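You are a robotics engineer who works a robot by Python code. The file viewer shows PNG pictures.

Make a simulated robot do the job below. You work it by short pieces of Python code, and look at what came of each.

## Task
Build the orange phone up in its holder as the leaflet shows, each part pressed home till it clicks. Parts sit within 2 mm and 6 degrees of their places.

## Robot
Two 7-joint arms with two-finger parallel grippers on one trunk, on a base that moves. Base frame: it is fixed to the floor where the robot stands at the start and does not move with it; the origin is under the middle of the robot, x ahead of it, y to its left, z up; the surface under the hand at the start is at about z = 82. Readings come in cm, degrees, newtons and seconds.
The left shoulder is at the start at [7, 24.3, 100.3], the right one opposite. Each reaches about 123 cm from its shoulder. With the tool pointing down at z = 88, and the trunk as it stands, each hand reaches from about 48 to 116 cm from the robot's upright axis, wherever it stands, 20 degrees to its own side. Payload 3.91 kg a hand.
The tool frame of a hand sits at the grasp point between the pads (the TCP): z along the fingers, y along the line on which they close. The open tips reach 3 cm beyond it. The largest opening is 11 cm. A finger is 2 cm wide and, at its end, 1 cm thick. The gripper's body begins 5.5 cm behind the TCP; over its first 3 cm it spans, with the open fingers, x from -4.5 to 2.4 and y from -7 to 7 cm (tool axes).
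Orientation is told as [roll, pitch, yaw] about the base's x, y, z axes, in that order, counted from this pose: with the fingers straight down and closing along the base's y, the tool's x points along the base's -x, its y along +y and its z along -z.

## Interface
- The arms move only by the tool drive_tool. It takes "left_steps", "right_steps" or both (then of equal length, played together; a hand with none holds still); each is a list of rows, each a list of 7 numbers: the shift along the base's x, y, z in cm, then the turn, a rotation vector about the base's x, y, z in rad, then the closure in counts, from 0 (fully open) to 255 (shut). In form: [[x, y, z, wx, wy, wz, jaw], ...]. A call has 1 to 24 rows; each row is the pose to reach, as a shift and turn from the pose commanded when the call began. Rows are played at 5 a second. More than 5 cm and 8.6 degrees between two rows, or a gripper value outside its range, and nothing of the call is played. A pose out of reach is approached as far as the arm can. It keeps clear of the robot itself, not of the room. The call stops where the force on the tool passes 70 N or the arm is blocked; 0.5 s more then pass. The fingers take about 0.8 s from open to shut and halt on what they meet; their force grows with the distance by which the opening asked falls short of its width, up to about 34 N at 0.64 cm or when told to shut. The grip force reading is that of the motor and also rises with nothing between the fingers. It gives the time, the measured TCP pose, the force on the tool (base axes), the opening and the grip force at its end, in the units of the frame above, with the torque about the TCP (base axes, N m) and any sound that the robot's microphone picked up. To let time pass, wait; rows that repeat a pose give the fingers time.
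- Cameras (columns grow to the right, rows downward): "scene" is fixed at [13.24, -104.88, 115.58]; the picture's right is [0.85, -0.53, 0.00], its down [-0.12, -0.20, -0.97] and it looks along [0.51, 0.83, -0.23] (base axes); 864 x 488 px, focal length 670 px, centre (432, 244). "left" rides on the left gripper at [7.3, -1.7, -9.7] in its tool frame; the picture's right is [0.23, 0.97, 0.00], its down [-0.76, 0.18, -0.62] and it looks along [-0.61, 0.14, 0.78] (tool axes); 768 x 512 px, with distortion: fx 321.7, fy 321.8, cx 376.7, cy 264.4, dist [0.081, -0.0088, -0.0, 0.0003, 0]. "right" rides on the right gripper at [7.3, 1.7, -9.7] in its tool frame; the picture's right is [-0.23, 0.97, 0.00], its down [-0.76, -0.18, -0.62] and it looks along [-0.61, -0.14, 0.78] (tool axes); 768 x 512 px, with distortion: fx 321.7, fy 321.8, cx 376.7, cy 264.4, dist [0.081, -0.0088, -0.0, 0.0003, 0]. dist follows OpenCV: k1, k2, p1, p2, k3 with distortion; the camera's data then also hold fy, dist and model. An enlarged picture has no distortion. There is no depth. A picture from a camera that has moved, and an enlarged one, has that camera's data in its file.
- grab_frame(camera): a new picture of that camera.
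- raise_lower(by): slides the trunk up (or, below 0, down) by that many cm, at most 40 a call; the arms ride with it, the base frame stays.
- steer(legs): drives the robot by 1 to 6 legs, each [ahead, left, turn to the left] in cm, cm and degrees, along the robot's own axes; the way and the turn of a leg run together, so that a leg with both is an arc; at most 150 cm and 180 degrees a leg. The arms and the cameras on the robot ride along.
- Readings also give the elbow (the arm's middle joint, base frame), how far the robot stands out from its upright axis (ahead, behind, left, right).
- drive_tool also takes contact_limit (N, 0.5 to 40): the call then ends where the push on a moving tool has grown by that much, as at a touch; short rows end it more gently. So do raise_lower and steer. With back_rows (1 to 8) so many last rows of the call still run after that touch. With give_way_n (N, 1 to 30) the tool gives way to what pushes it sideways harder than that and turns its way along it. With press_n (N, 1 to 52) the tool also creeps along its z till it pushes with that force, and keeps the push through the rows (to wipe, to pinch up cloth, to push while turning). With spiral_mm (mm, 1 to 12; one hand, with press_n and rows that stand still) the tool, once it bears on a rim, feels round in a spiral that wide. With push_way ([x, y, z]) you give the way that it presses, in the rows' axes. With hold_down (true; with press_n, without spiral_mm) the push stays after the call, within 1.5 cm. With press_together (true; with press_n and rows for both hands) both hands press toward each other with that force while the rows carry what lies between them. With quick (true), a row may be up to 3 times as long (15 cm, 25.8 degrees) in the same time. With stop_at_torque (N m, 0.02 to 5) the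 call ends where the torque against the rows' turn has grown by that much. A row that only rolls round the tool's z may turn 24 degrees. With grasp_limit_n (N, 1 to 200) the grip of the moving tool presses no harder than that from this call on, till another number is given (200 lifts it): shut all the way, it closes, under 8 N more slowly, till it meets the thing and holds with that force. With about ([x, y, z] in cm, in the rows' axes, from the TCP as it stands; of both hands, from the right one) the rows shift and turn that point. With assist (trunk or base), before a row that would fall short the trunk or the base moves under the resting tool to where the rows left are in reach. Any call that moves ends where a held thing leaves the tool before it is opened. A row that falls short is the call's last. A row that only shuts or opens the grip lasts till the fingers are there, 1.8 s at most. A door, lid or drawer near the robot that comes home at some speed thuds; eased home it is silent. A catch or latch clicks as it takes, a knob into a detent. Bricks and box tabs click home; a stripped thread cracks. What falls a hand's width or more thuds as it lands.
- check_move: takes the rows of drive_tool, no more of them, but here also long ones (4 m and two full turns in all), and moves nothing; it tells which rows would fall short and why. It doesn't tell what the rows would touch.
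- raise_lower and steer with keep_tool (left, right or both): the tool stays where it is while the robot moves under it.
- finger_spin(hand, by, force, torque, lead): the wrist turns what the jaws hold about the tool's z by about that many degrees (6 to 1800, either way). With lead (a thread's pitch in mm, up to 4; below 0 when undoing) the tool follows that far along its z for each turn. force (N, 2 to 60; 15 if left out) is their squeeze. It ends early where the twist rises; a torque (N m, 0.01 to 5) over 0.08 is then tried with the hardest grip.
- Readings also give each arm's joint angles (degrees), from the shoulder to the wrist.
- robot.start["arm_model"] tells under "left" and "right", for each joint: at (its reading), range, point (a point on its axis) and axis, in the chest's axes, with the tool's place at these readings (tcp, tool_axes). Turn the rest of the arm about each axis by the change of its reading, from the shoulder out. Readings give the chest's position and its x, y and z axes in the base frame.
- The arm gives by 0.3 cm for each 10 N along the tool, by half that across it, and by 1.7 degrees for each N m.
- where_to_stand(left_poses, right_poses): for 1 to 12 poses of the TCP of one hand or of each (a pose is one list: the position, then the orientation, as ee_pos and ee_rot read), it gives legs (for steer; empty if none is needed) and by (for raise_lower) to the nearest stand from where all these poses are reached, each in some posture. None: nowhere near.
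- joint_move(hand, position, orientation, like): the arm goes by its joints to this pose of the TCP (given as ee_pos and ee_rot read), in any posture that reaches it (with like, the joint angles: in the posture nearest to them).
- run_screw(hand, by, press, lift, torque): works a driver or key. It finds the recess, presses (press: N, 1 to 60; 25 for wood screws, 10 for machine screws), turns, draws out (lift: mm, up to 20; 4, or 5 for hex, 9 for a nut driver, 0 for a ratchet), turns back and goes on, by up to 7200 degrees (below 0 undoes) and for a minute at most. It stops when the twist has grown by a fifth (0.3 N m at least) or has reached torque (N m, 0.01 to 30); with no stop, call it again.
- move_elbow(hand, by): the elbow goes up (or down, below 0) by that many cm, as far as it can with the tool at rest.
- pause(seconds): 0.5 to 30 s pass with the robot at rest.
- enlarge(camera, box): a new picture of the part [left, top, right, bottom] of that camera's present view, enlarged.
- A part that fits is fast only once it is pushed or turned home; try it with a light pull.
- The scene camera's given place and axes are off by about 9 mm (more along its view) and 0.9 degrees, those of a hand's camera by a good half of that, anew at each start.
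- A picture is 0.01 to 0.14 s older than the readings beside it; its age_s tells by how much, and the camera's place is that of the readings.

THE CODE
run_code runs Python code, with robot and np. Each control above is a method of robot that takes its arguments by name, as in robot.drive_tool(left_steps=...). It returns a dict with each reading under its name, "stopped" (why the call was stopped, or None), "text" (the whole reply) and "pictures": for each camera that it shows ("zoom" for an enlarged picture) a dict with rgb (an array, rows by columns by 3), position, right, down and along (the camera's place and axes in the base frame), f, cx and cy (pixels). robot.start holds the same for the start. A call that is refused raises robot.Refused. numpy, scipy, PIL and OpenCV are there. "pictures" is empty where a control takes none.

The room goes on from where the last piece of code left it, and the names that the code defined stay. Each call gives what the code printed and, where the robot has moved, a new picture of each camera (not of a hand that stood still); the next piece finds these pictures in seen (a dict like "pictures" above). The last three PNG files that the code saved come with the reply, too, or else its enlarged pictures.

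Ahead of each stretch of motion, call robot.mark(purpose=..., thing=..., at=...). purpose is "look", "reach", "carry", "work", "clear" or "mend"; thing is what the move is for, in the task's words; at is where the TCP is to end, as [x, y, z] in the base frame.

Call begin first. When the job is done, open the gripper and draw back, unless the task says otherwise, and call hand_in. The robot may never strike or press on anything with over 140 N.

Request:
begin()

```text
The code runs in /workdir/runs/start0.
time_s: 0.0
left_ee_pos: [87.66, -14.16, 114.8]
left_ee_rot: [0.1, 0.0, 0.0]
left_wrist_force: [0.7, -0.4, 0.1]
left_ft_torque: [-0.04, -0.02, 0.02]
left_finger_gap: 10.98
left_finger_force: 0.0
left_joint angles: [106.4, 3.4, -76.2, 58.1, -83.6, 110.5, -122.2]
left_elbow: [58.68, 23.68, 116.08]
right_ee_pos: [53.49, -71.64, 104.35]
right_ee_rot: [0.1, 0.1, -0.3]
right_wrist_force: [-0.7, -0.2, 0.0]
right_ft_torque: [0.02, -0.03, -0.01]
right_finger_gap: 10.98
right_finger_force: 0.2
right_joint angles: [25.1, 108.7, -14.0, 104.7, 109.1, -96.7, 9.8]
right_elbow: [3.15, -75.77, 116.89]
trunk travel left (down, up): [-44.8, 49.2]
robot x, y, heading: [-0.07, -0.24, 0.0]
stands out: [94.0, 27.0, 32.6, 84.7]
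chest position: [0.8, -0.5, 100.3]
chest axes: [[1.0, 0.0, -0.0081], [0.0, 1.0, 0.0054], [0.0081, -0.0054, 1.0]]
at 0 s; pictures: scene, right, left
```

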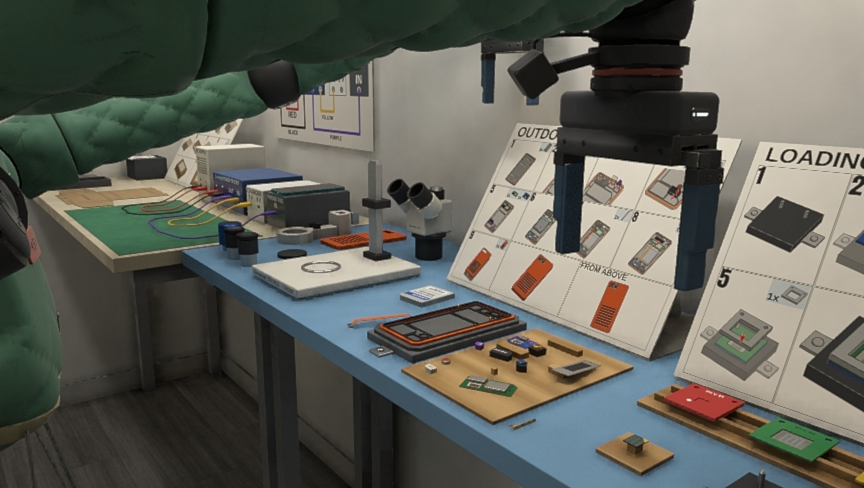

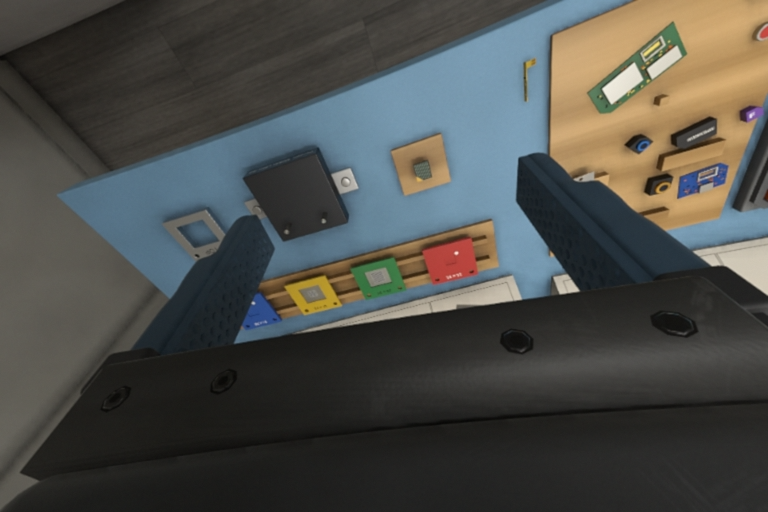

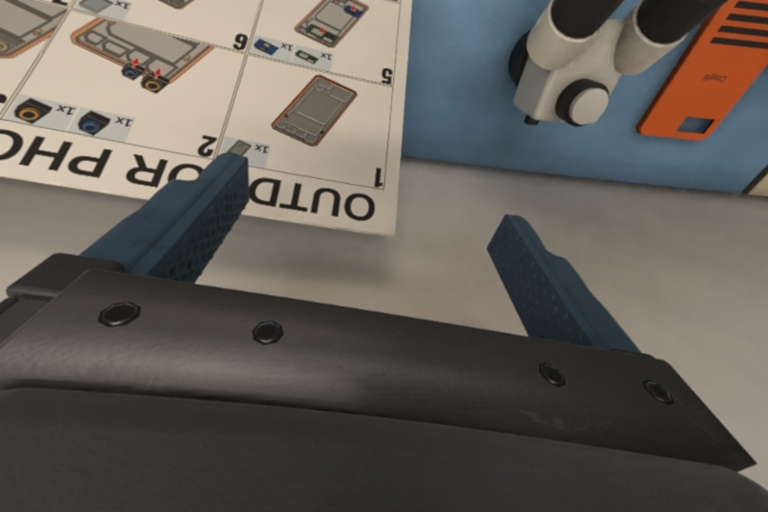

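```python
from PIL import Image
import cv2
def save(p,name):
    Image.fromarray(p['rgb'] if isinstance(p,dict) else p).save(name)
r=robot.enlarge(camera='scene',box=[440,110,740,370]); save(r['pictures']['zoom'],'a.png'); print(r['text'], r['pictures']['zoom']['rgb'].shape)
r=robot.enlarge(camera='scene',box=[340,270,650,440]); save(r['pictures']['zoom'],'b.png')
r=robot.enlarge(camera='left',box=[0,0,420,240]); save(r['pictures']['zoom'],'c.png')
print(robot.start.keys())
print(robot.start['arm_model'])
```

```text
1.88 times; it has an f, cx and cy of its own (488, 864, 3)
dict_keys(['stopped', 'text', 'time_s', 'left_ee_pos', 'left_ee_rot', 'left_wrist_force', 'left_ft_torque', 'left_finger_gap', 'left_finger_force', 'left_joint angles', 'left_elbow', 'right_ee_pos', 'right_ee_rot', 'right_wrist_force', 'right_ft_torque', 'right_finger_gap', 'right_finger_force', 'right_joint angles', 'right_elbow', 'trunk travel left (down, up)', 'robot x, y, heading', 'stands out', 'chest position', 'chest axes', 'pictures', 'arm_model'])
{'left': {'at': [106.36, 3.43, -76.18, 58.08, -83.56, 110.5, -122.19], 'range': [[-66.0, 170.0], [-23.0, 147.0], [-147.0, 147.0], [2.0, 144.0], [-164.0, 164.0], [-115.0, 115.0], [-172.0, 172.0]], 'point': [[6.19, 16.13, 0.04], [6.19, 24.79, -0.01], [21.69, 25.79, 4.67], [57.81, 24.52, 16.53], [68.73, 14.0, 22.78], [85.49, -12.79, 35.19], [85.57, -12.84, 29.69]], 'axis': [[0.0, -1.0, 0.0054], [-0.2894, 0.0052, 0.9572], [-0.9555, -0.0613, -0.2886], [0.2947, -0.2435, -0.924], [-0.4936, 0.7892, -0.3654], [0.8461, 0.5329, 0.008], [-0.0154, 0.0095, 0.9998]], 'slides': [False, False, False, False, False, False, False], 'tcp': [85.78, -12.97, 16.19], 'tool_axes': [[-0.9999, -0.0001, -0.0154], [0.0, 1.0, -0.0095], [0.0154, -0.0095, -0.9998]]}, 'right': {'at':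 [25.08, 108.66, -14.03, 104.68, 109.15, -96.72, 9.76], 'range': [[-66.0, 170.0], [-23.0, 147.0], [-147.0, 147.0], [2.0, 144.0], [-164.0, 164.0], [-115.0, 115.0], [-172.0, 172.0]], 'point': [[6.18, -15.04, 0.21], [6.18, -23.7, 0.25], [3.94, -39.05, 5.02], [2.34, -75.14, 16.93], [18.37, -75.96, 20.26], [51.56, -70.33, 24.68], [51.64, -70.39, 19.18]], 'axis': [[0.0, -1.0, 0.0054], [-0.9023, -0.0023, -0.4312], [-0.138, -0.9458, 0.2938], [-0.1776, 0.3155, 0.9322], [0.9775, 0.1658, 0.1301], [0.1655, -0.9861, 0.0135], [0.0153, -0.0111, -0.9998]], 'slides': [False, False, False, False, False, False, False], 'tcp': [51.85, -70.54, 5.68], 'tool_axes': [[-0.9999, 0.0039, -0.0154], [0.0041, 0.9999, -0.011], [0.0153, -0.0111, -0.9998]]}}
at 0 s; pictures: a.png, b.png, c.png
```

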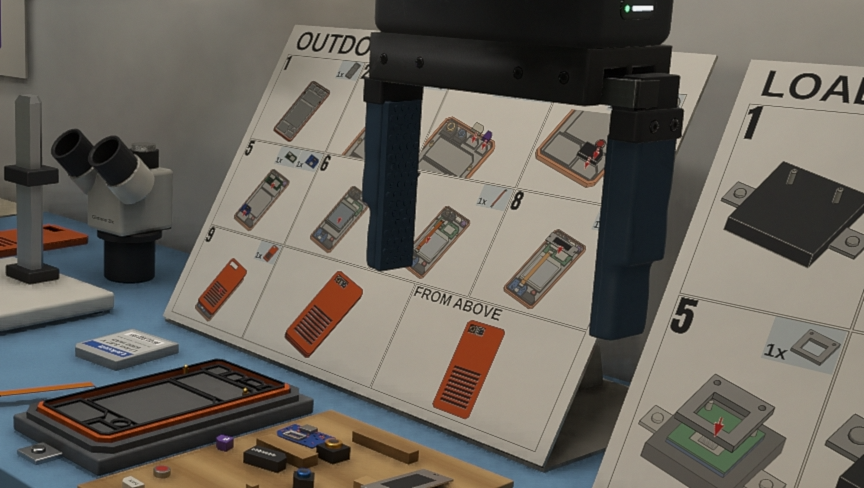

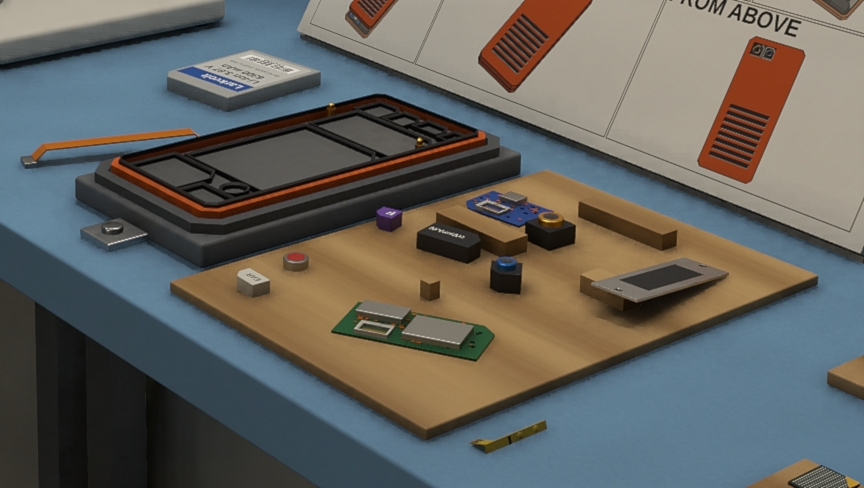

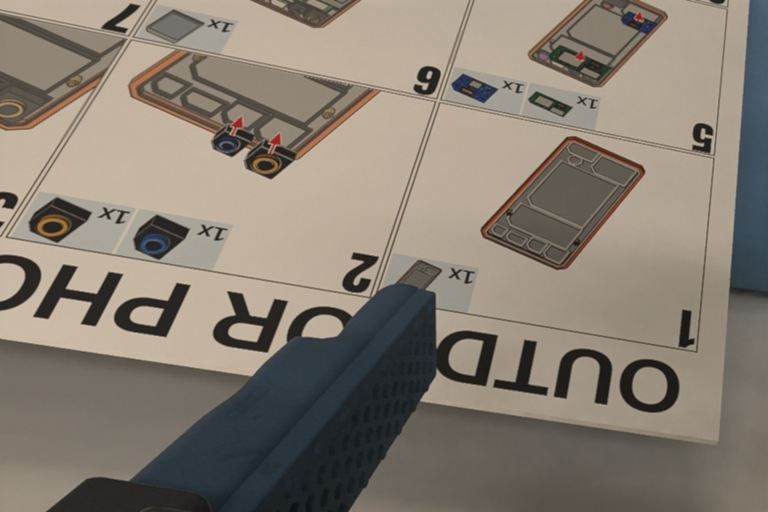

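```python
def zoom(cam,box,name=None):
    r=robot.enlarge(camera=cam,box=[int(round(b)) for b in box]); p=r['pictures']['zoom']
    if name: save(p,name)
    return p
z1=zoom('scene',[560,145,704,226],'a.png')
z2=zoom('scene',[560,205,704,286],'b.png')
z3=zoom('scene',[450,175,594,256],'c.png')
for k,v in robot.start['pictures'].items(): print(k,{a:b for a,b in v.items() if a!='rgb'})
print({a:b for a,b in z1.items() if a!='rgb'})
```

```text
scene {'position': array([  13.24, -104.88,  115.58]), 'right': array([ 0.8508, -0.5255,  0.    ]), 'down': array([-0.121 , -0.1959, -0.9731]), 'along': array([ 0.5114,  0.8279, -0.2303]), 'f': 670.4, 'cx': 432.0, 'cy': 244.0, 'age_s': 0.029}
right {'position': array([ 46.26, -69.86, 113.98]), 'right': array([2.306e-01, 9.730e-01, 1.000e-04]), 'down': array([ 0.761 , -0.1803,  0.6232]), 'along': array([ 0.6064, -0.1438, -0.782 ]), 'f': 321.7, 'cx': 376.7, 'cy': 264.4, 'fy': 321.8, 'dist': array([ 0.081 , -0.0088, -0.    ,  0.0003,  0.    ]), 'model': 'radial', 'age_s': 0.041}
left {'position': array([ 80.47, -16.02, 124.6 ]), 'right': array([-0.2285,  0.9735,  0.0014]), 'down': array([0.7627, 0.1782, 0.6217]), 'along': array([ 0.605 ,  0.1431, -0.7833]), 'f': 321.7, 'cx': 376.7, 'cy': 264.4, 'fy': 321.8, 'dist': array([ 0.081 , -0.0088, -0.    ,  0.0003,  0.    ]), 'model': 'radial', 'age_s': 0.021}
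{'position': array([  13.24, -104.88,  115.58]), 'right': array([ 0.8508, -0.5255,  0.    ]), 'down': array([-0.121 , -0.1959, -0.9731]), 'along': array([ 0.5114,  0.8279, -0.2303]), 'f': 4022.3, 'cx': -768.0, 'cy': 595.0, 'age_s': 0.029}
at 0 s; pictures: a.png, b.png, c.png
```

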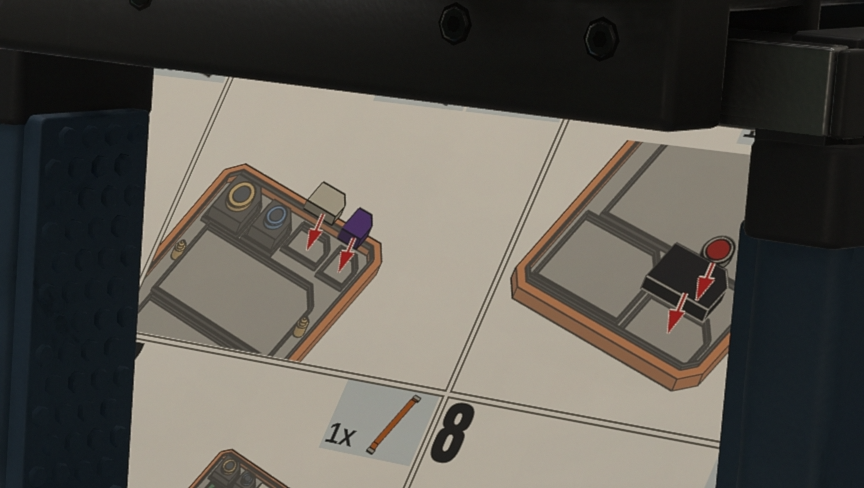

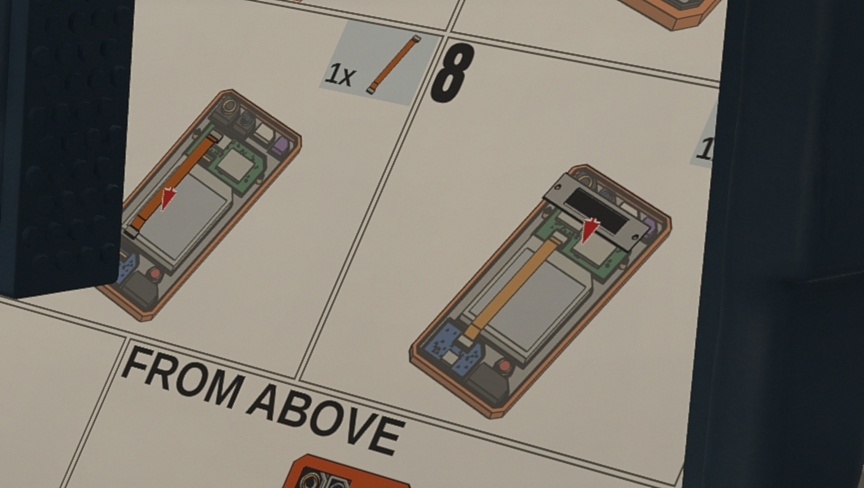

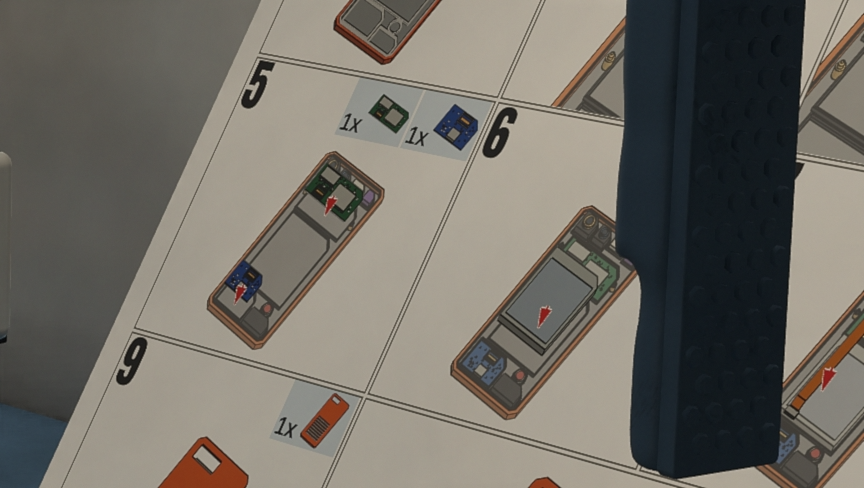

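```python
S0={}
S0['h1']=zoom('scene',[360,290,504,371],'a.png')
S0['h2']=zoom('scene',[420,280,564,361],'b.png')
S0['t1']=zoom('scene',[465,320,609,401],'c.png')
```

```text
at 0 s; pictures: a.png, b.png, c.png
```

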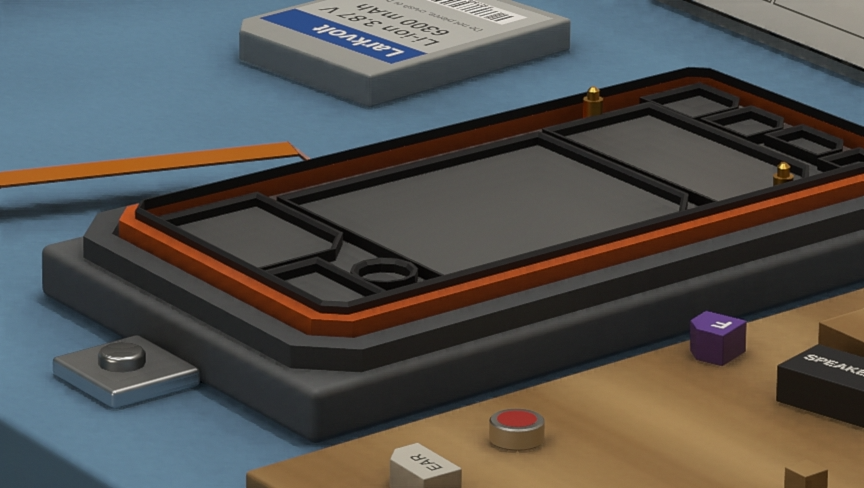

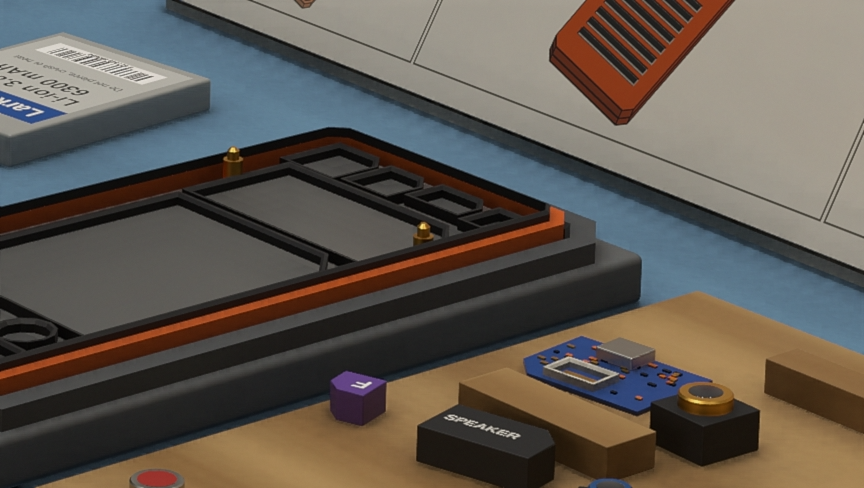

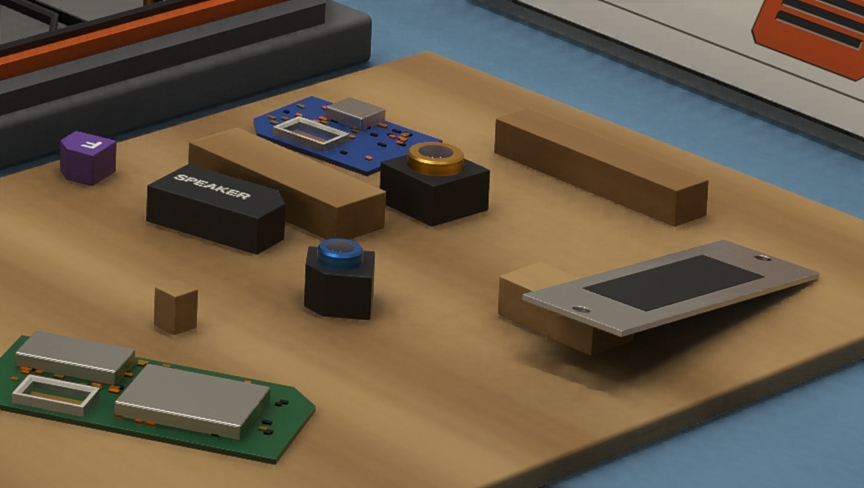

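```python
R0={}
R0['a']=zoom('right',[560,0,768,140],'a.png')
R0['b']=zoom('right',[576,100,768,228],'b.png')
S0['t2']=zoom('scene',[400,340,544,421],'c.png')
```

```text
at 0 s; pictures: a.png, b.png, c.png
```

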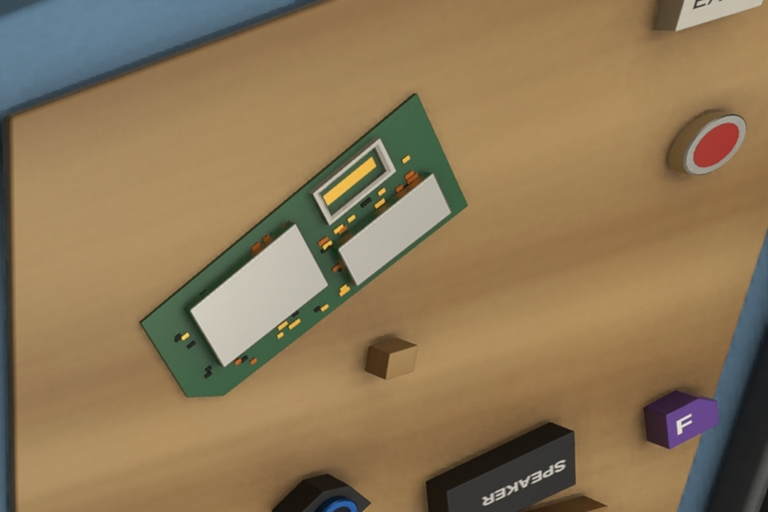

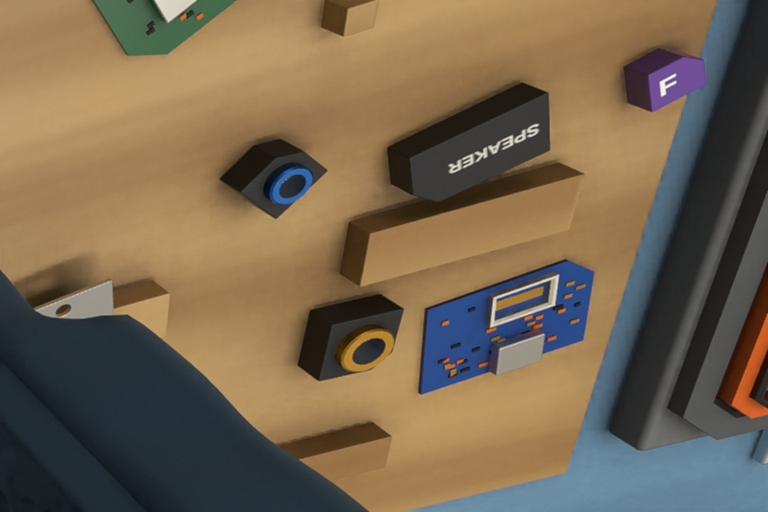

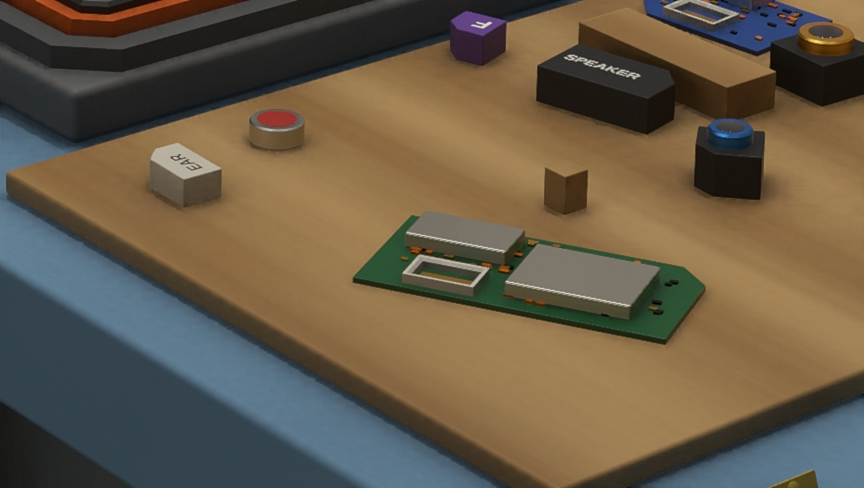

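```python
L0={}
L0['cover']=zoom('left',[520,0,768,165],'a.png')
S0['cover']=zoom('scene',[300,200,444,281],'b.png')
S0['flex']=zoom('scene',[330,270,474,351],'c.png')
```

```text
at 0 s; pictures: a.png, b.png, c.png
```

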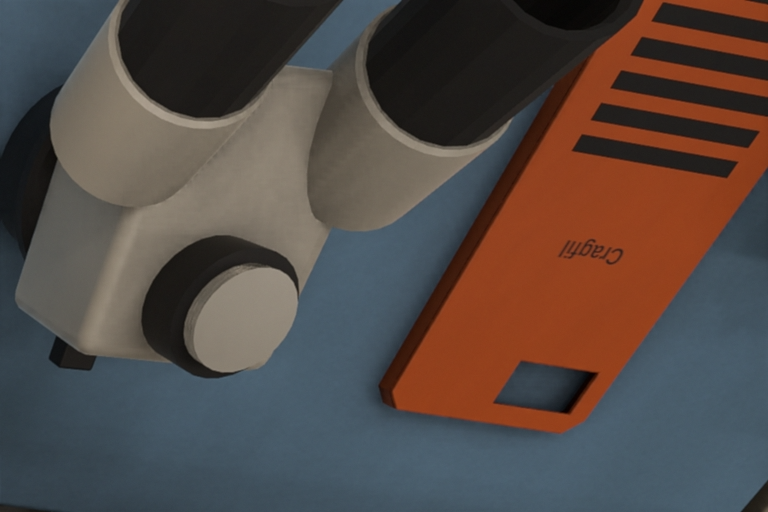

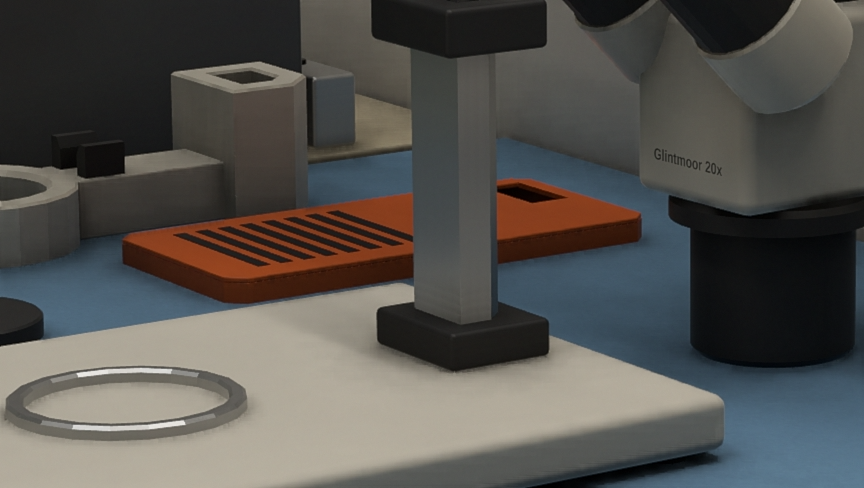

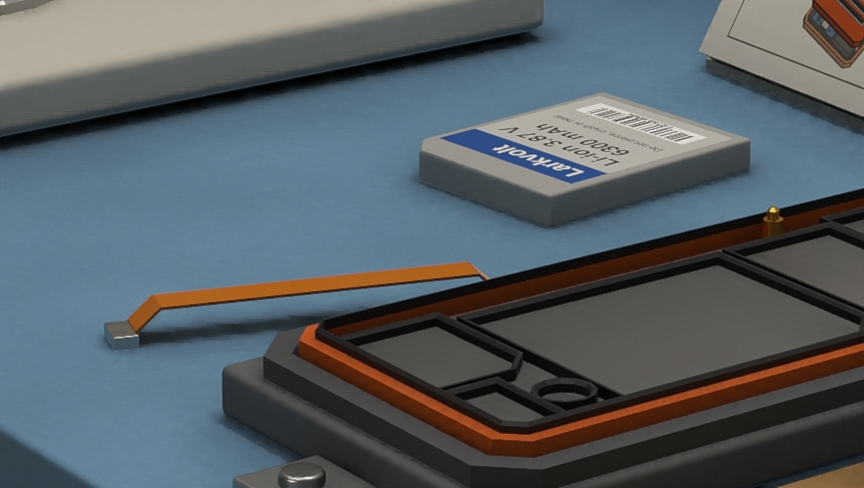

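```python
from scipy.spatial.transform import Rotation as Rot
np.set_printoptions(precision=3,suppress=True,linewidth=150)
def cam_ray(p,u,v):
    if 'dist' in p and p.get('dist') is not None:
        K=np.array([[p['f'],0,p['cx']],[0,p.get('fy',p['f']),p['cy']],[0,0,1]])
        x=cv2.undistortPointsIter(np.array([[[u,v]]],float),K,np.array(p['dist'],float),None,None,(3,100,1e-10))[0,0]
    else:
        x=[(u-p['cx'])/p['f'],(v-p['cy'])/p['f']]
    return np.array([x[0],x[1],1.0])
def ray(p,u,v):
    x=cam_ray(p,u,v)
    d=x[0]*np.array(p['right'])+x[1]*np.array(p['down'])+np.array(p['along'])
    return np.array(p['position']),d/np.linalg.norm(d)
def onz(p,u,v,z):
    o,d=ray(p,u,v); return o+d*(z-o[2])/d[2]
def tri(obs):
    A=np.zeros((3,3));b=np.zeros(3)
    rs=[ray(*o) for o in obs]
    for o,d in rs:
        M=np.eye(3)-np.outer(d,d);A+=M;b+=M@o
    X=np.linalg.solve(A,b)
    return X,[float(np.linalg.norm(np.cross(X-o,d))) for o,d in rs]
print({a:b for a,b in R0['a'].items() if a!='rgb'})
print('motor',tri([(S0['t2'],276,118),(R0['a'],716,143)]))
print('blue',tri([(S0['t2'],729,127),(R0['b'],291,185)]))
print('gold',tri([(S0['t2'],825,33),(R0['b'],368,350)]))
print('tray corner',tri([(S0['t2'],560,487),(R0['a'],11,118)]))
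print('board c',tri([(S0['t2'],353,279),(R0['a'],416,94)]))
print('board c',tri([(S0['t2'],666,341),(R0['a'],141,323)]))
print('cover corner',tri([(S0['cover'],641,213),(L0['cover'],392,391)]))
sc=robot.start['pictures']['scene']
for n,(u,v,z) in dict(holderFL=(367,336,82),holderFR=(412,364,82),holderBR=(527,330,82),batt=(427,294,82.7),flex1=(350,327,82),cover=(365,240,83),micro=(428,258,82),mbase1=(296,298,82),mbase2=(421,275,82),leaf1=(447,280,82),leaf2=(651,358,82),post=(376,258,84),plate=(576,368,83),edge1=(183,251,82),edge2=(560,487,82)).items():
    print(n,onz(sc,u,v,z))
```

```text
{'position': array([ 46.26, -69.86, 113.98]), 'right': array([0.231, 0.973, 0.   ]), 'down': array([ 0.761, -0.18 ,  0.623]), 'along': array([ 0.606, -0.144, -0.782]), 'f': 1223.4, 'cx': -622.9, 'cy': 944.0, 'age_s': 0.041}
motor (array([ 55.087, -41.979,  83.019]), [0.9187886878156347, 0.9187886878156682])
blue (array([ 61.111, -48.925,  84.255]), [0.9010367398218375, 0.901036739821845])
gold (array([ 65.796, -46.247,  84.35 ]), [0.8889546550833282, 0.8889546550833298])
tray corner (array([ 51.119, -56.794,  82.909]), [0.862124711667953, 0.8621247116679488])
board c (array([ 52.693, -48.341,  82.729]), [0.9096430683852951, 0.909643068385307])
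board c (array([ 55.896, -53.587,  83.01 ]), [0.8767931236332449, 0.876793123633247])
cover corner (array([84.345, 18.098, 83.432]), [1.4085898231856644, 1.408589823185689])
holderFL [ 51.293 -26.249  82.   ]
holderFR [ 51.791 -37.758  82.   ]
holderBR [ 71.529 -36.014  82.   ]
batt [ 67.089 -16.164  82.7  ]
flex1 [ 50.8   -21.793  82.   ]
cover [75.222 23.062 83.   ]
micro [80.742  5.92  82.   ]
mbase1 [49.036 -4.936 82.   ]
mbase2 [73.234 -3.948 82.   ]
leaf1 [75.507 -9.136 82.   ]
leaf2 [ 78.466 -52.027  82.   ]
post [68.406  4.457 84.   ]
plate [ 66.583 -50.979  83.   ]
edge1 [40.35  37.706 82.   ]
edge2 [ 49.525 -67.064  82.   ]
at 0 s; pictures: none, as the robot has not moved
```

```python
R0['f1']=zoom('right',[190,190,318,275],'a.png')
R0['f2']=zoom('right',[490,135,618,220],'b.png')
S0['f']=zoom('scene',[540,205,730,312],'c.png')
```

```text
at 0 s; pictures: a.png, b.png, c.png
```

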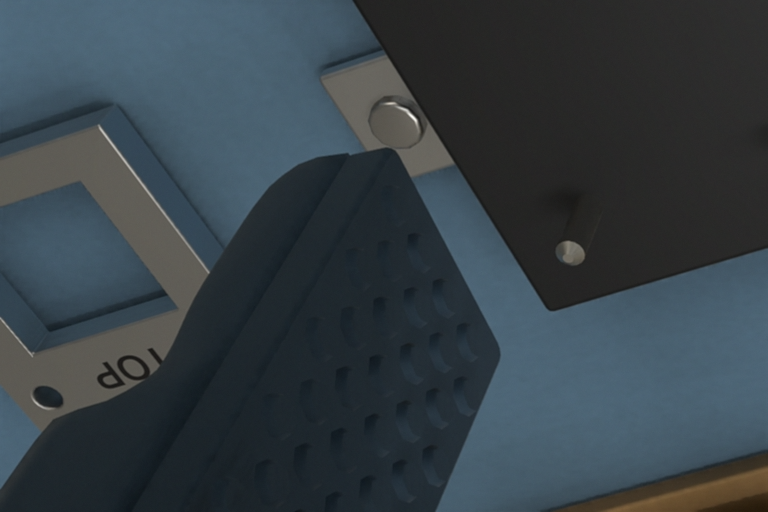

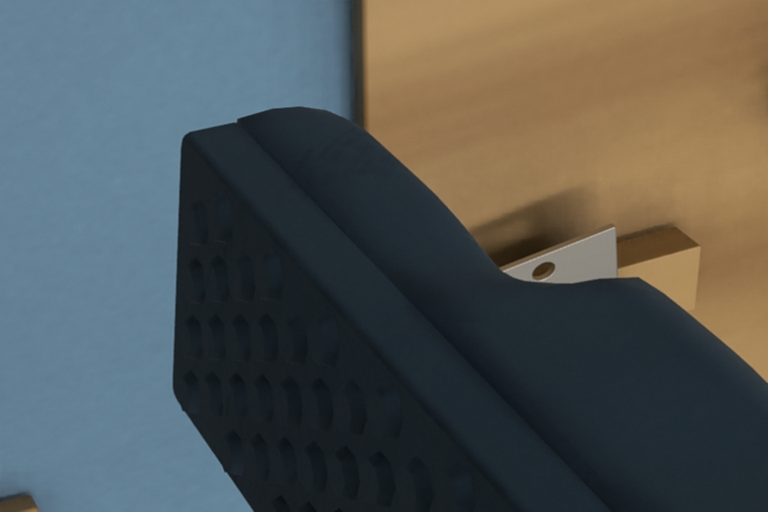

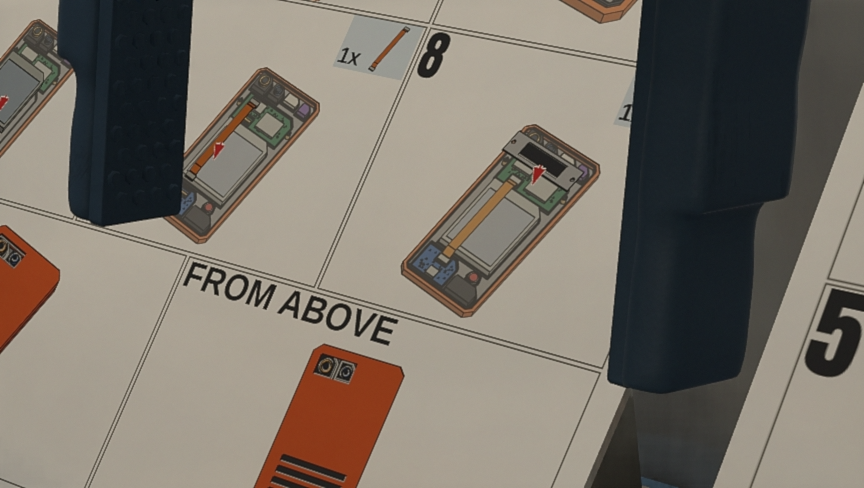

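```python
D0=np.diag([-1.,1,-1])
def Rtool(rot): return Rot.from_euler('xyz',rot,degrees=True).as_matrix()@D0
def Rcam(p): 
    M=np.array([p['right'],p['down'],p['along']]).T
    U,_,V=np.linalg.svd(M); return U@V
def proj0(p,X):
    c=Rcam(p).T@(np.array(X)-p['position']); return np.array([p['cx']+p['f']*c[0]/c[2],p['cy']+p['f']*c[1]/c[2]])
st=robot.start
Rt=Rtool(st['right_ee_rot']);P=np.array(st['right_ee_pos'])
print(repr(st['right_ee_pos']),repr(st['right_ee_rot']), R0['f1']['right'].tolist())
print(Rt.T@(R0['f1']['position']-P)); print(Rt.T@Rcam(R0['f1']))
for k,y in (('f1',-5.49),('f2',5.49)):
    for x in (1,-1): print(k,x,proj0(R0[k],P+Rt@[x,y,3]), proj0(S0['f'],P+Rt@[x,y,3]))
def crop(p,box,s,name=None,gain=1.0,grid=0):
    im=p['rgb'] if isinstance(p,dict) else p
    l,t,r,b=box
    c=cv2.resize(im[t:b,l:r],None,fx=s,fy=s,interpolation=cv2.INTER_CUBIC)
    c=np.clip(c.astype(float)*gain,0,255).astype(np.uint8)
    if name: save(c,name)
    return c
print(robot.check_move(right_steps=[[2.5,25.6,-4.3,0,0,0,0],[12.5,25.6,-18,0,0,0,0],[15.5,42,-16,0,0,0,0],[15.5,42,-16,0,0,1.57,0],[15.5,42,-16,0,0,-1.57,0]])['text'])
```

```text
[53.49, -71.64, 104.35] [0.1, 0.1, -0.3] [0.2306, 0.973, 0.0001]
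[ 7.256  1.759 -9.614]
[[-0.226 -0.761 -0.609]
 [ 0.974 -0.175 -0.142]
 [ 0.001 -0.625  0.781]]
f1 1 [364.651 201.823] [744.694 419.692]
f1 -1 [477.305 407.373] [828.142 399.274]
f2 1 [ 96.366 207.481] [226.845 260.25 ]
f2 -1 [ 93.858 463.315] [306.128 245.997]
every row is in reach
at 0 s; pictures: scene
```

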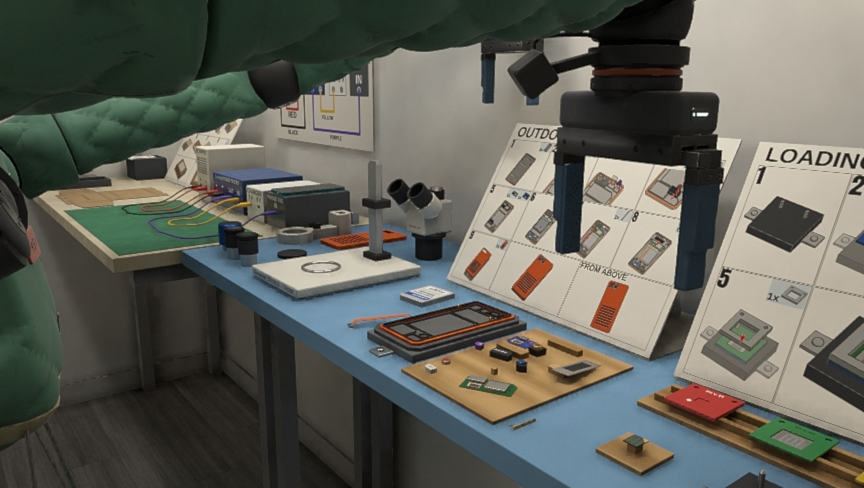

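```python
last=dict(robot.start)
CMD={h:dict(p=np.array(robot.start[h+'_ee_pos'],float),R=Rtool(robot.start[h+'_ee_rot']),jaw=0.) for h in('left','right')}
def jawc(gap): return float(np.clip(255*(1-gap/11.0),0,255))
def pose(h): return np.array(last[h+'_ee_pos'],float),Rtool(last[h+'_ee_rot'])
def report(r,h):
    print({k.replace(h+'_',''):r.get(k) for k in ['time_s','stopped',h+'_ee_pos',h+'_ee_rot',h+'_wrist_force',h+'_ft_torque',h+'_finger_gap',h+'_finger_force']})
    known=set(robot.start.keys())
    for k in r:
        if k not in known: print('   ',k,':',r[k])
def path_rows(h,wps,speed=15.,wspeed=35.,nmin=2,hold=0,jawspan=(0,1)):
    # wps: list of (pos,R or None,jaw or None); smooth path with rounded corners
    c=CMD[h]; P=[c['p']];Rs=[c['R']];J=[c['jaw']]
    for w in wps:
        P.append(np.array(w[0],float)); Rs.append(Rs[-1] if w[1] is None else w[1]); J.append(J[-1] if w[2] is None else w[2])
    rv=[np.zeros(3)]
    for R in Rs[1:]: rv.append(Rot.from_matrix(R@c['R'].T).as_rotvec())
    X=np.array([np.r_[p-c['p'],v,j] for p,v,j in zip(P,rv,J)])
    seg=[max(np.linalg.norm(X[i+1,:3]-X[i,:3])/speed,np.degrees(np.linalg.norm(X[i+1,3:6]-X[i,3:6]))/wspeed,1e-3) for i in range(len(X)-1)]
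    T=np.r_[0,np.cumsum(seg)]
    n=max(nmin,int(np.ceil(T[-1]*5))+2)
    w=np.ones(n)
    if n>=5: w[0]=w[-1]=1/3; w[1]=w[-2]=2/3
    elif n>=3: w[0]=w[-1]=.5
    s=np.cumsum(w)/w.sum()*T[-1]
    rows=np.array([[np.interp(t,T,X[:,k]) for k in range(7)] for t in s])
    if len(X)>2 and n>4:
        full=np.vstack([X[0],rows]); sm=full.copy(); sm[1:-1,:3]=.25*full[:-2,:3]+.5*full[1:-1,:3]+.25*full[2:,:3]; rows=sm[1:]
    rows=np.vstack([rows]+[rows[-1:]]*hold)
    return rows
def play(h,rows,quiet=False,**kw):
    global last
    c=CMD[h]; p0=c['p'].copy();R0_=c['R'].copy()
    rows=np.array(rows,float); nch=int(np.ceil(len(rows)/24))
    for ch in np.array_split(rows,nch):
        out=[]
        for r in ch:
            R=Rot.from_rotvec(r[3:6]).as_matrix()@R0_
            out.append([*map(float,p0+r[:3]-c['p']),*map(float,Rot.from_matrix(R@c['R'].T).as_rotvec()),float(r[6])])
        res=robot.drive_tool(**{h+'_steps':out},**kw); last=res
        c['p']=p0+ch[-1,:3]; c['R']=R; c['jaw']=float(ch[-1,6])
        if res['stopped'] or 'press_n' in kw:
            c['p'],Rm=pose(h)
            break
    if not quiet: report(res,h)
    return res
def go(h,wps,speed=15.,wspeed=35.,nmin=2,hold=0,**kw):
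    return play(h,path_rows(h,wps,speed,wspeed,nmin,hold),**kw)
def RY(yaw): return Rtool([0,0,yaw])
robot.mark(purpose='reach',thing='gold-ring camera',at=[56,-45,99])
r=go('right',[([56,-45,99],RY(0),jawc(3.0))],speed=18)
print(r['text'])
```

```text
{'time_s': 3.1, 'stopped': None, 'ee_pos': [55.75, -45.05, 99.17], 'ee_rot': [0.0, -0.2, 0.0], 'wrist_force': [-0.1, -0.1, 0.2], 'ft_torque': [0.02, 0.05, -0.01], 'finger_gap': 3.0, 'finger_force': 0.0}
    right joints allow a turn about the tool's z of : [150.0, -210.0]
time_s: 3.1
left_ee_pos: [87.65, -14.19, 114.83]
left_ee_rot: [0.1, 0.1, 0.0]
left_wrist_force: [0.1, 0.4, -0.1]
left_ft_torque: [0.0, -0.02, 0.02]
left_finger_gap: 10.98
left_finger_force: 0.0
left_joint angles: [106.4, 3.3, -76.2, 58.0, -83.5, 110.6, -122.1]
left_elbow: [58.5, 23.6, 116.3]
right_ee_pos: [55.75, -45.05, 99.17]
right_ee_rot: [0.0, -0.2, 0.0]
right_wrist_force: [-0.1, -0.1, 0.2]
right_ft_torque: [0.02, 0.05, -0.01]
right_finger_gap: 3.0
right_finger_force: 0.0
right_joint angles: [-6.3, 117.3, 14.6, 124.4, 116.0, -80.4, 37.4]
right_elbow: [13.33, -71.96, 125.31]
right joints allow a turn about the tool's z of: [150.0, -210.0]
trunk travel left (down, up): [-44.8, 49.2]
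robot x, y, heading: [-0.07, -0.24, 0.0]
stands out: [94.0, 27.0, 32.7, 82.4]
chest position: [0.9, -0.4, 100.25]
chest axes: [[1.0, 0.0001, -0.0088], [-0.0001, 1.0, 0.0044], [0.0088, -0.0044, 1.0]]
at 3 s; pictures: scene, right
```

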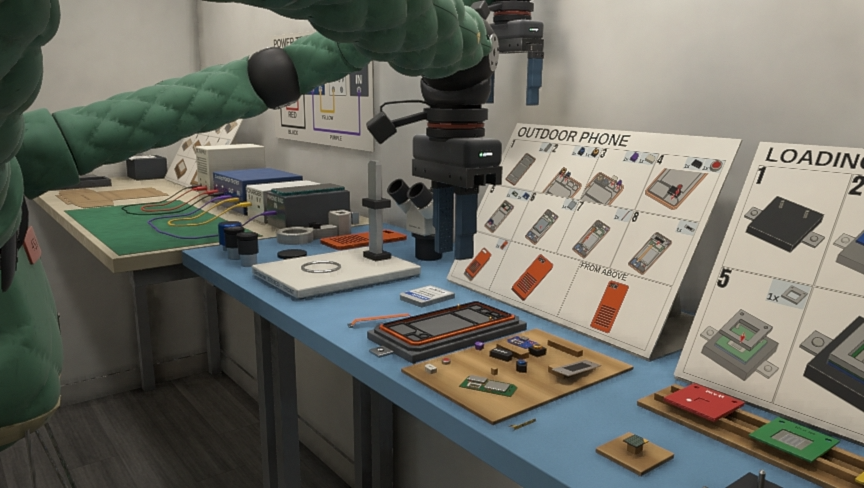

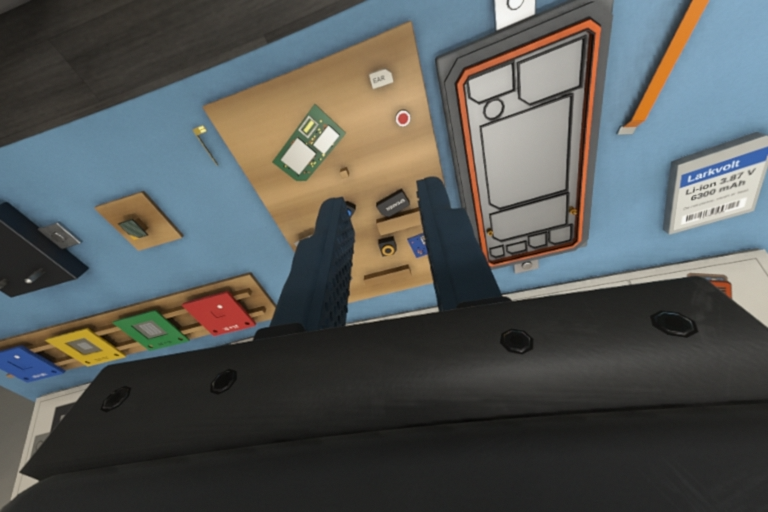

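```python
import time
t=time.time()
R1={};S1={}
R1['top']=zoom('right',[472,190,600,275],'a.png')
R1['bot']=zoom('right',[455,10,611,130],'b.png')
S1['l']=zoom('scene',[530,135,730,248],'c.png')
print(time.time()-t)
P1=pose('right')
```

```text
4.082048654556274
at 3 s; pictures: a.png, b.png, c.png
```

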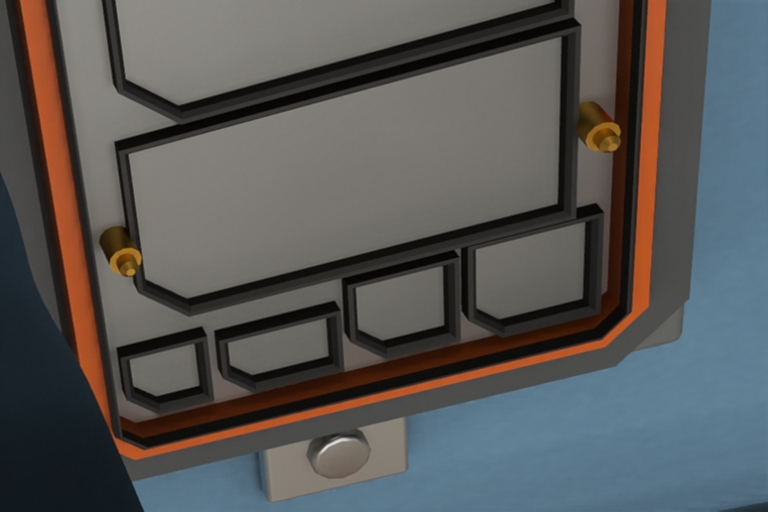

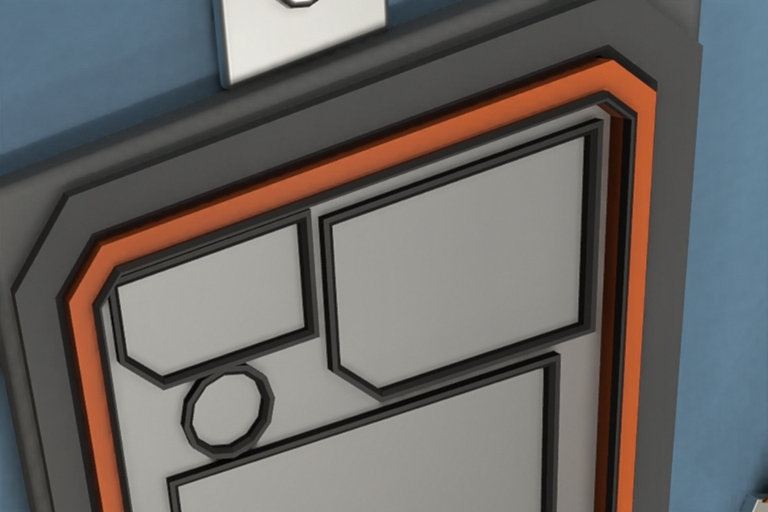

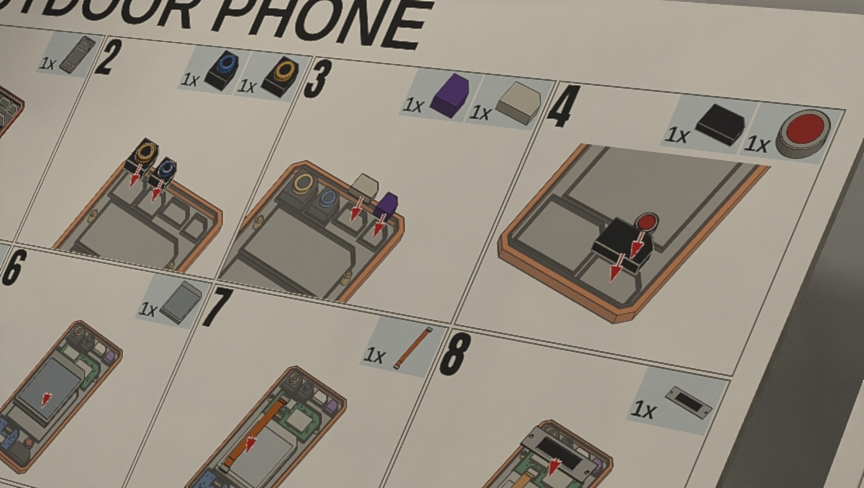

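```python
R1['f']=zoom('right',[322,165,450,250],'a.png')
R1['g']=zoom('right',[330,205,458,290],'b.png')
R1['b']=zoom('right',[255,60,435,185],'c.png')
S1['f']=zoom('scene',[400,200,544,281])
```

```text
at 3 s; pictures: a.png, b.png, c.png
```

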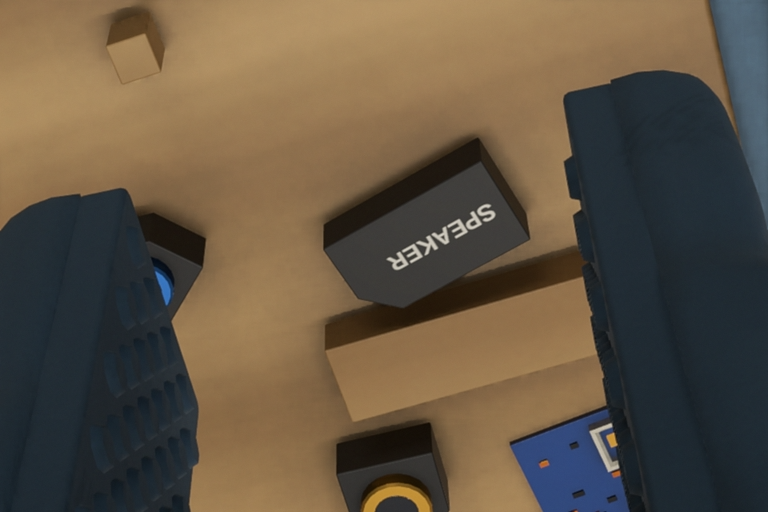

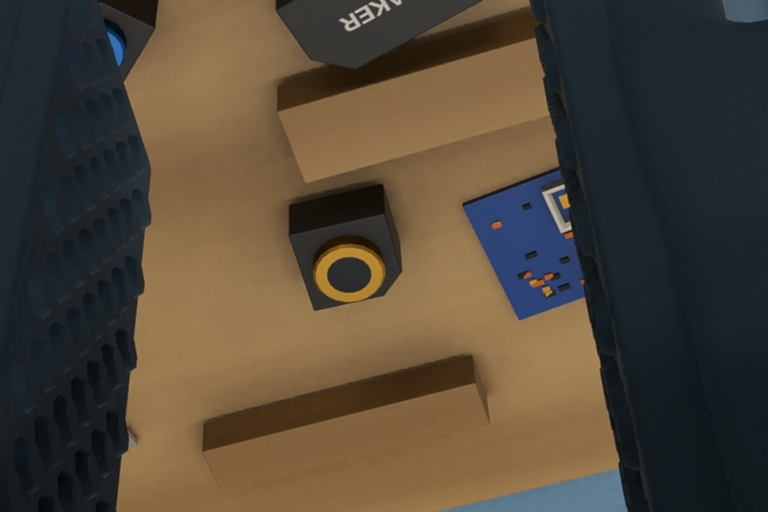

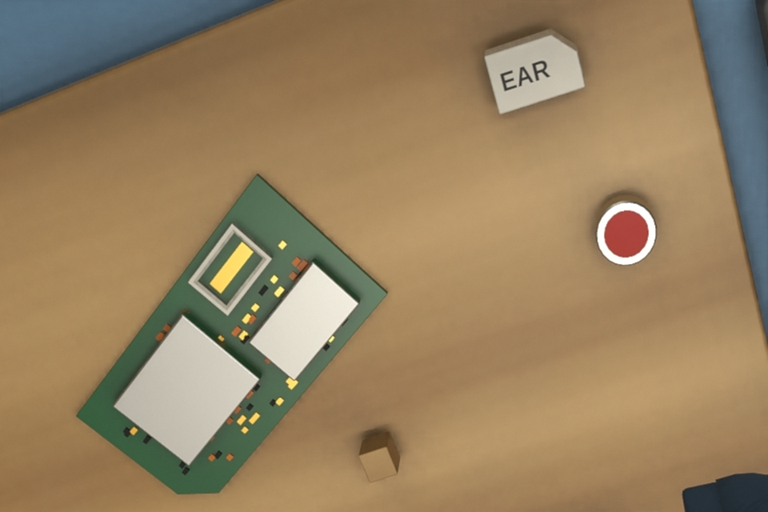

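```python
from scipy.ndimage import map_coordinates,gaussian_filter,gaussian_filter1d
from scipy.optimize import least_squares
def fimg(p):
    if '_f' not in p: p['_f']=np.stack([gaussian_filter(p['rgb'][...,k].astype(np.float32),0.6) for k in range(3)],-1)
    return p['_f']
def samp(im,pts):
    return np.stack([map_coordinates(im[...,k],[pts[...,1],pts[...,0]],order=1,mode='nearest') for k in range(3)],-1)
# pixel convention: continuous coords, pixel i covers [i,i+1) -> array index = u-0.5
def fit_edge(p,a,b,w=3.0,trim=0.12):
    im=fimg(p);a=np.array(a,float);b=np.array(b,float);d=b-a;L=np.linalg.norm(d);n=np.array([-d[1],d[0]])/L
    t=np.linspace(trim,1-trim,int(np.clip(L*.8,8,60)))
    best=None
    def score(o1,o2):
        off=o1[...,None]*(1-t)+o2[...,None]*t
        base=a+t[:,None]*d+off[...,None]*n-0.5
        g=samp(im,base+.7*n)-samp(im,base-.7*n)
        return np.linalg.norm(g.mean(-2),axis=-1)
    g=np.arange(-w,w+.01,.5);O1,O2=np.meshgrid(g,g,indexing='ij');s=score(O1,O2);i=np.unravel_index(s.argmax(),s.shape)
    g=np.arange(-.5,.51,.1);A,B=np.meshgrid(g+O1[i],g+O2[i],indexing='ij');s=score(A,B);i=np.unravel_index(s.argmax(),s.shape)
    return a+A[i]*n,b+B[i]*n,float(s[i])
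def isect(l1,l2):
    h=np.cross(np.cross([*l1[0],1],[*l1[1],1]),np.cross([*l2[0],1],[*l2[1],1]));return h[:2]/h[2]
def refine(p,pts,w=3.0,closed=True):
    n=len(pts);E=[fit_edge(p,pts[i],pts[(i+1)%n],w) for i in range(n if closed else n-1)]
    if closed: return np.array([isect(E[i-1],E[i]) for i in range(n)])
    return np.array([isect(E[i-1],E[i]) for i in range(1,n-1)])
def overlay(p,polys,name=None,box=None,s=1,gain=1.0,col=(255,0,255),closed=True):
    h,w=p['rgb'].shape[:2]; box=box or (0,0,w,h)
    c=crop(p,box,s,gain=gain).copy()
    for q in polys:
        q=(np.array(q,float).reshape(-1,2)-box[:2])*s-.5
        if len(q)==1: cv2.circle(c,tuple(np.round(q[0]*16).astype(int)),40,col,1,cv2.LINE_AA,4)
        else: cv2.polylines(c,[np.round(q*16).astype(np.int32)],closed,col,1,cv2.LINE_AA,4)
    if name: save(c,name)
    return c
for d,cam,pid in ((R0,'right',0),(R1,'right',1),(S0,'scene',None),(S1,'scene',None),(L0,'left','L0')):
    for p in d.values(): p['cam']=cam;p['pid']=pid
POSES={0:(np.array(st['right_ee_pos']),Rtool(st['right_ee_rot'])),1:P1,'L0':(np.array(st['left_ee_pos']),Rtool(st['left_ee_rot']))}
OBS=[]
def add(p,name,pts,w=3.0,closed=True,ref=True,idx=None):
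    q=refine(p,pts,w,closed) if ref else np.array(pts,float)
    o=np.array(pts,float) if (closed or not ref) else np.array(pts,float)[1:-1]
    for i,x in enumerate(q): OBS.append((p,f'{name}{i if idx is None else idx[i]}',x))
    p.setdefault('_o',[]).append(q)
    print(name,np.abs(q-o).max().round(1),end='; ')
# big can: near-left(y+,x-), far-left, far-right, near-right
add(R1['b'],'can',[(184,317),(259,380),(190,463),(115,405)])
add(R0['a'],'can',[(295,225),(328,285),(224,365),(191,311)])
add(S0['t2'],'can',[(545,245),(660,264),(629,304),(505,282)])
add(R1['b'],'can2_',[(314,264),(358,302),(293,377),(251,342)])
add(R0['a'],'can2_',[(432,174),(451,214),(357,283),(339,248)])
add(S0['t2'],'can2_',[(425,211),(525,227),(506,250),(405,232)])
add(R1['b'],'pcb',[(258,175),(387,293),(219,492),(177,493),(78,415)])
add(R0['a'],'pcb',[(416,94),(467,206),(223,395),(188,396),(141,323)])
add(R1['b'],'ear',[(485,56),(552,35),(577,50),(584,86),(500,113)])
add(S0['t2'],'ear',[(184,177),(150,156),(156,147),(176,143),(221,168)])
add(R1['f'],'spk',[(325,248),(481,162),(529,239),(406,307),(358,298)])
add(R0['b'],'spk',[(410,158),(548,93),(550,149),(440,200),(413,195)])
add(S0['t1'],'spk',[(258,220),(147,186),(185,163),(281,192),(284,204)])
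add(R1['g'],'bar2_',[(204,451),(478,385),(490,424),(218,487)])
add(S0['t1'],'bar2_',[(676,192),(495,118),(527,109),(708,180)])
add(R1['f'],'pst',[(107,45),(144,34),(160,71),(123,83)])
add(R0['a'],'pst',[(390,354),(417,346),(415,370),(388,379)])
add(S0['t1'],'pst',[(175,296),(154,287),(176,281),(197,289)])
add(R1['g'],'gold',[(291,235),(386,214),(402,269),(383,294),(314,309)])
add(R0['b'],'gold',[(326,326),(403,308),(398,346),(379,366),(320,380)])
add(S0['t1'],'gold',[(433,193),(380,163),(423,148),(451,151),(489,172)])
save(np.vstack([overlay(R1['g'],R1['g']['_o'],gain=1.3),overlay(R0['b'],R0['b']['_o'],gain=1.3)]),'a.png')
save(np.vstack([overlay(S0['t1'],S0['t1']['_o'],gain=1.3),overlay(S0['t2'],S0['t2']['_o'],gain=1.3)]),'b.png')
save(S1['f'],'c.png')
```

```text
can 2.4; can 2.4; can 4.3; can2_ 3.3; can2_ 3.1; can2_ 3.1; pcb 2.5; pcb 2.8; ear 2.0; ear 2.8; spk 2.8; spk 7.0; spk 3.4; bar2_ 3.1; bar2_ 0.8; pst 1.8; pst 2.6; pst 8.2; gold 3.2; gold 5.4; gold 14.8;
at 3 s; pictures: a.png, b.png, c.png
```

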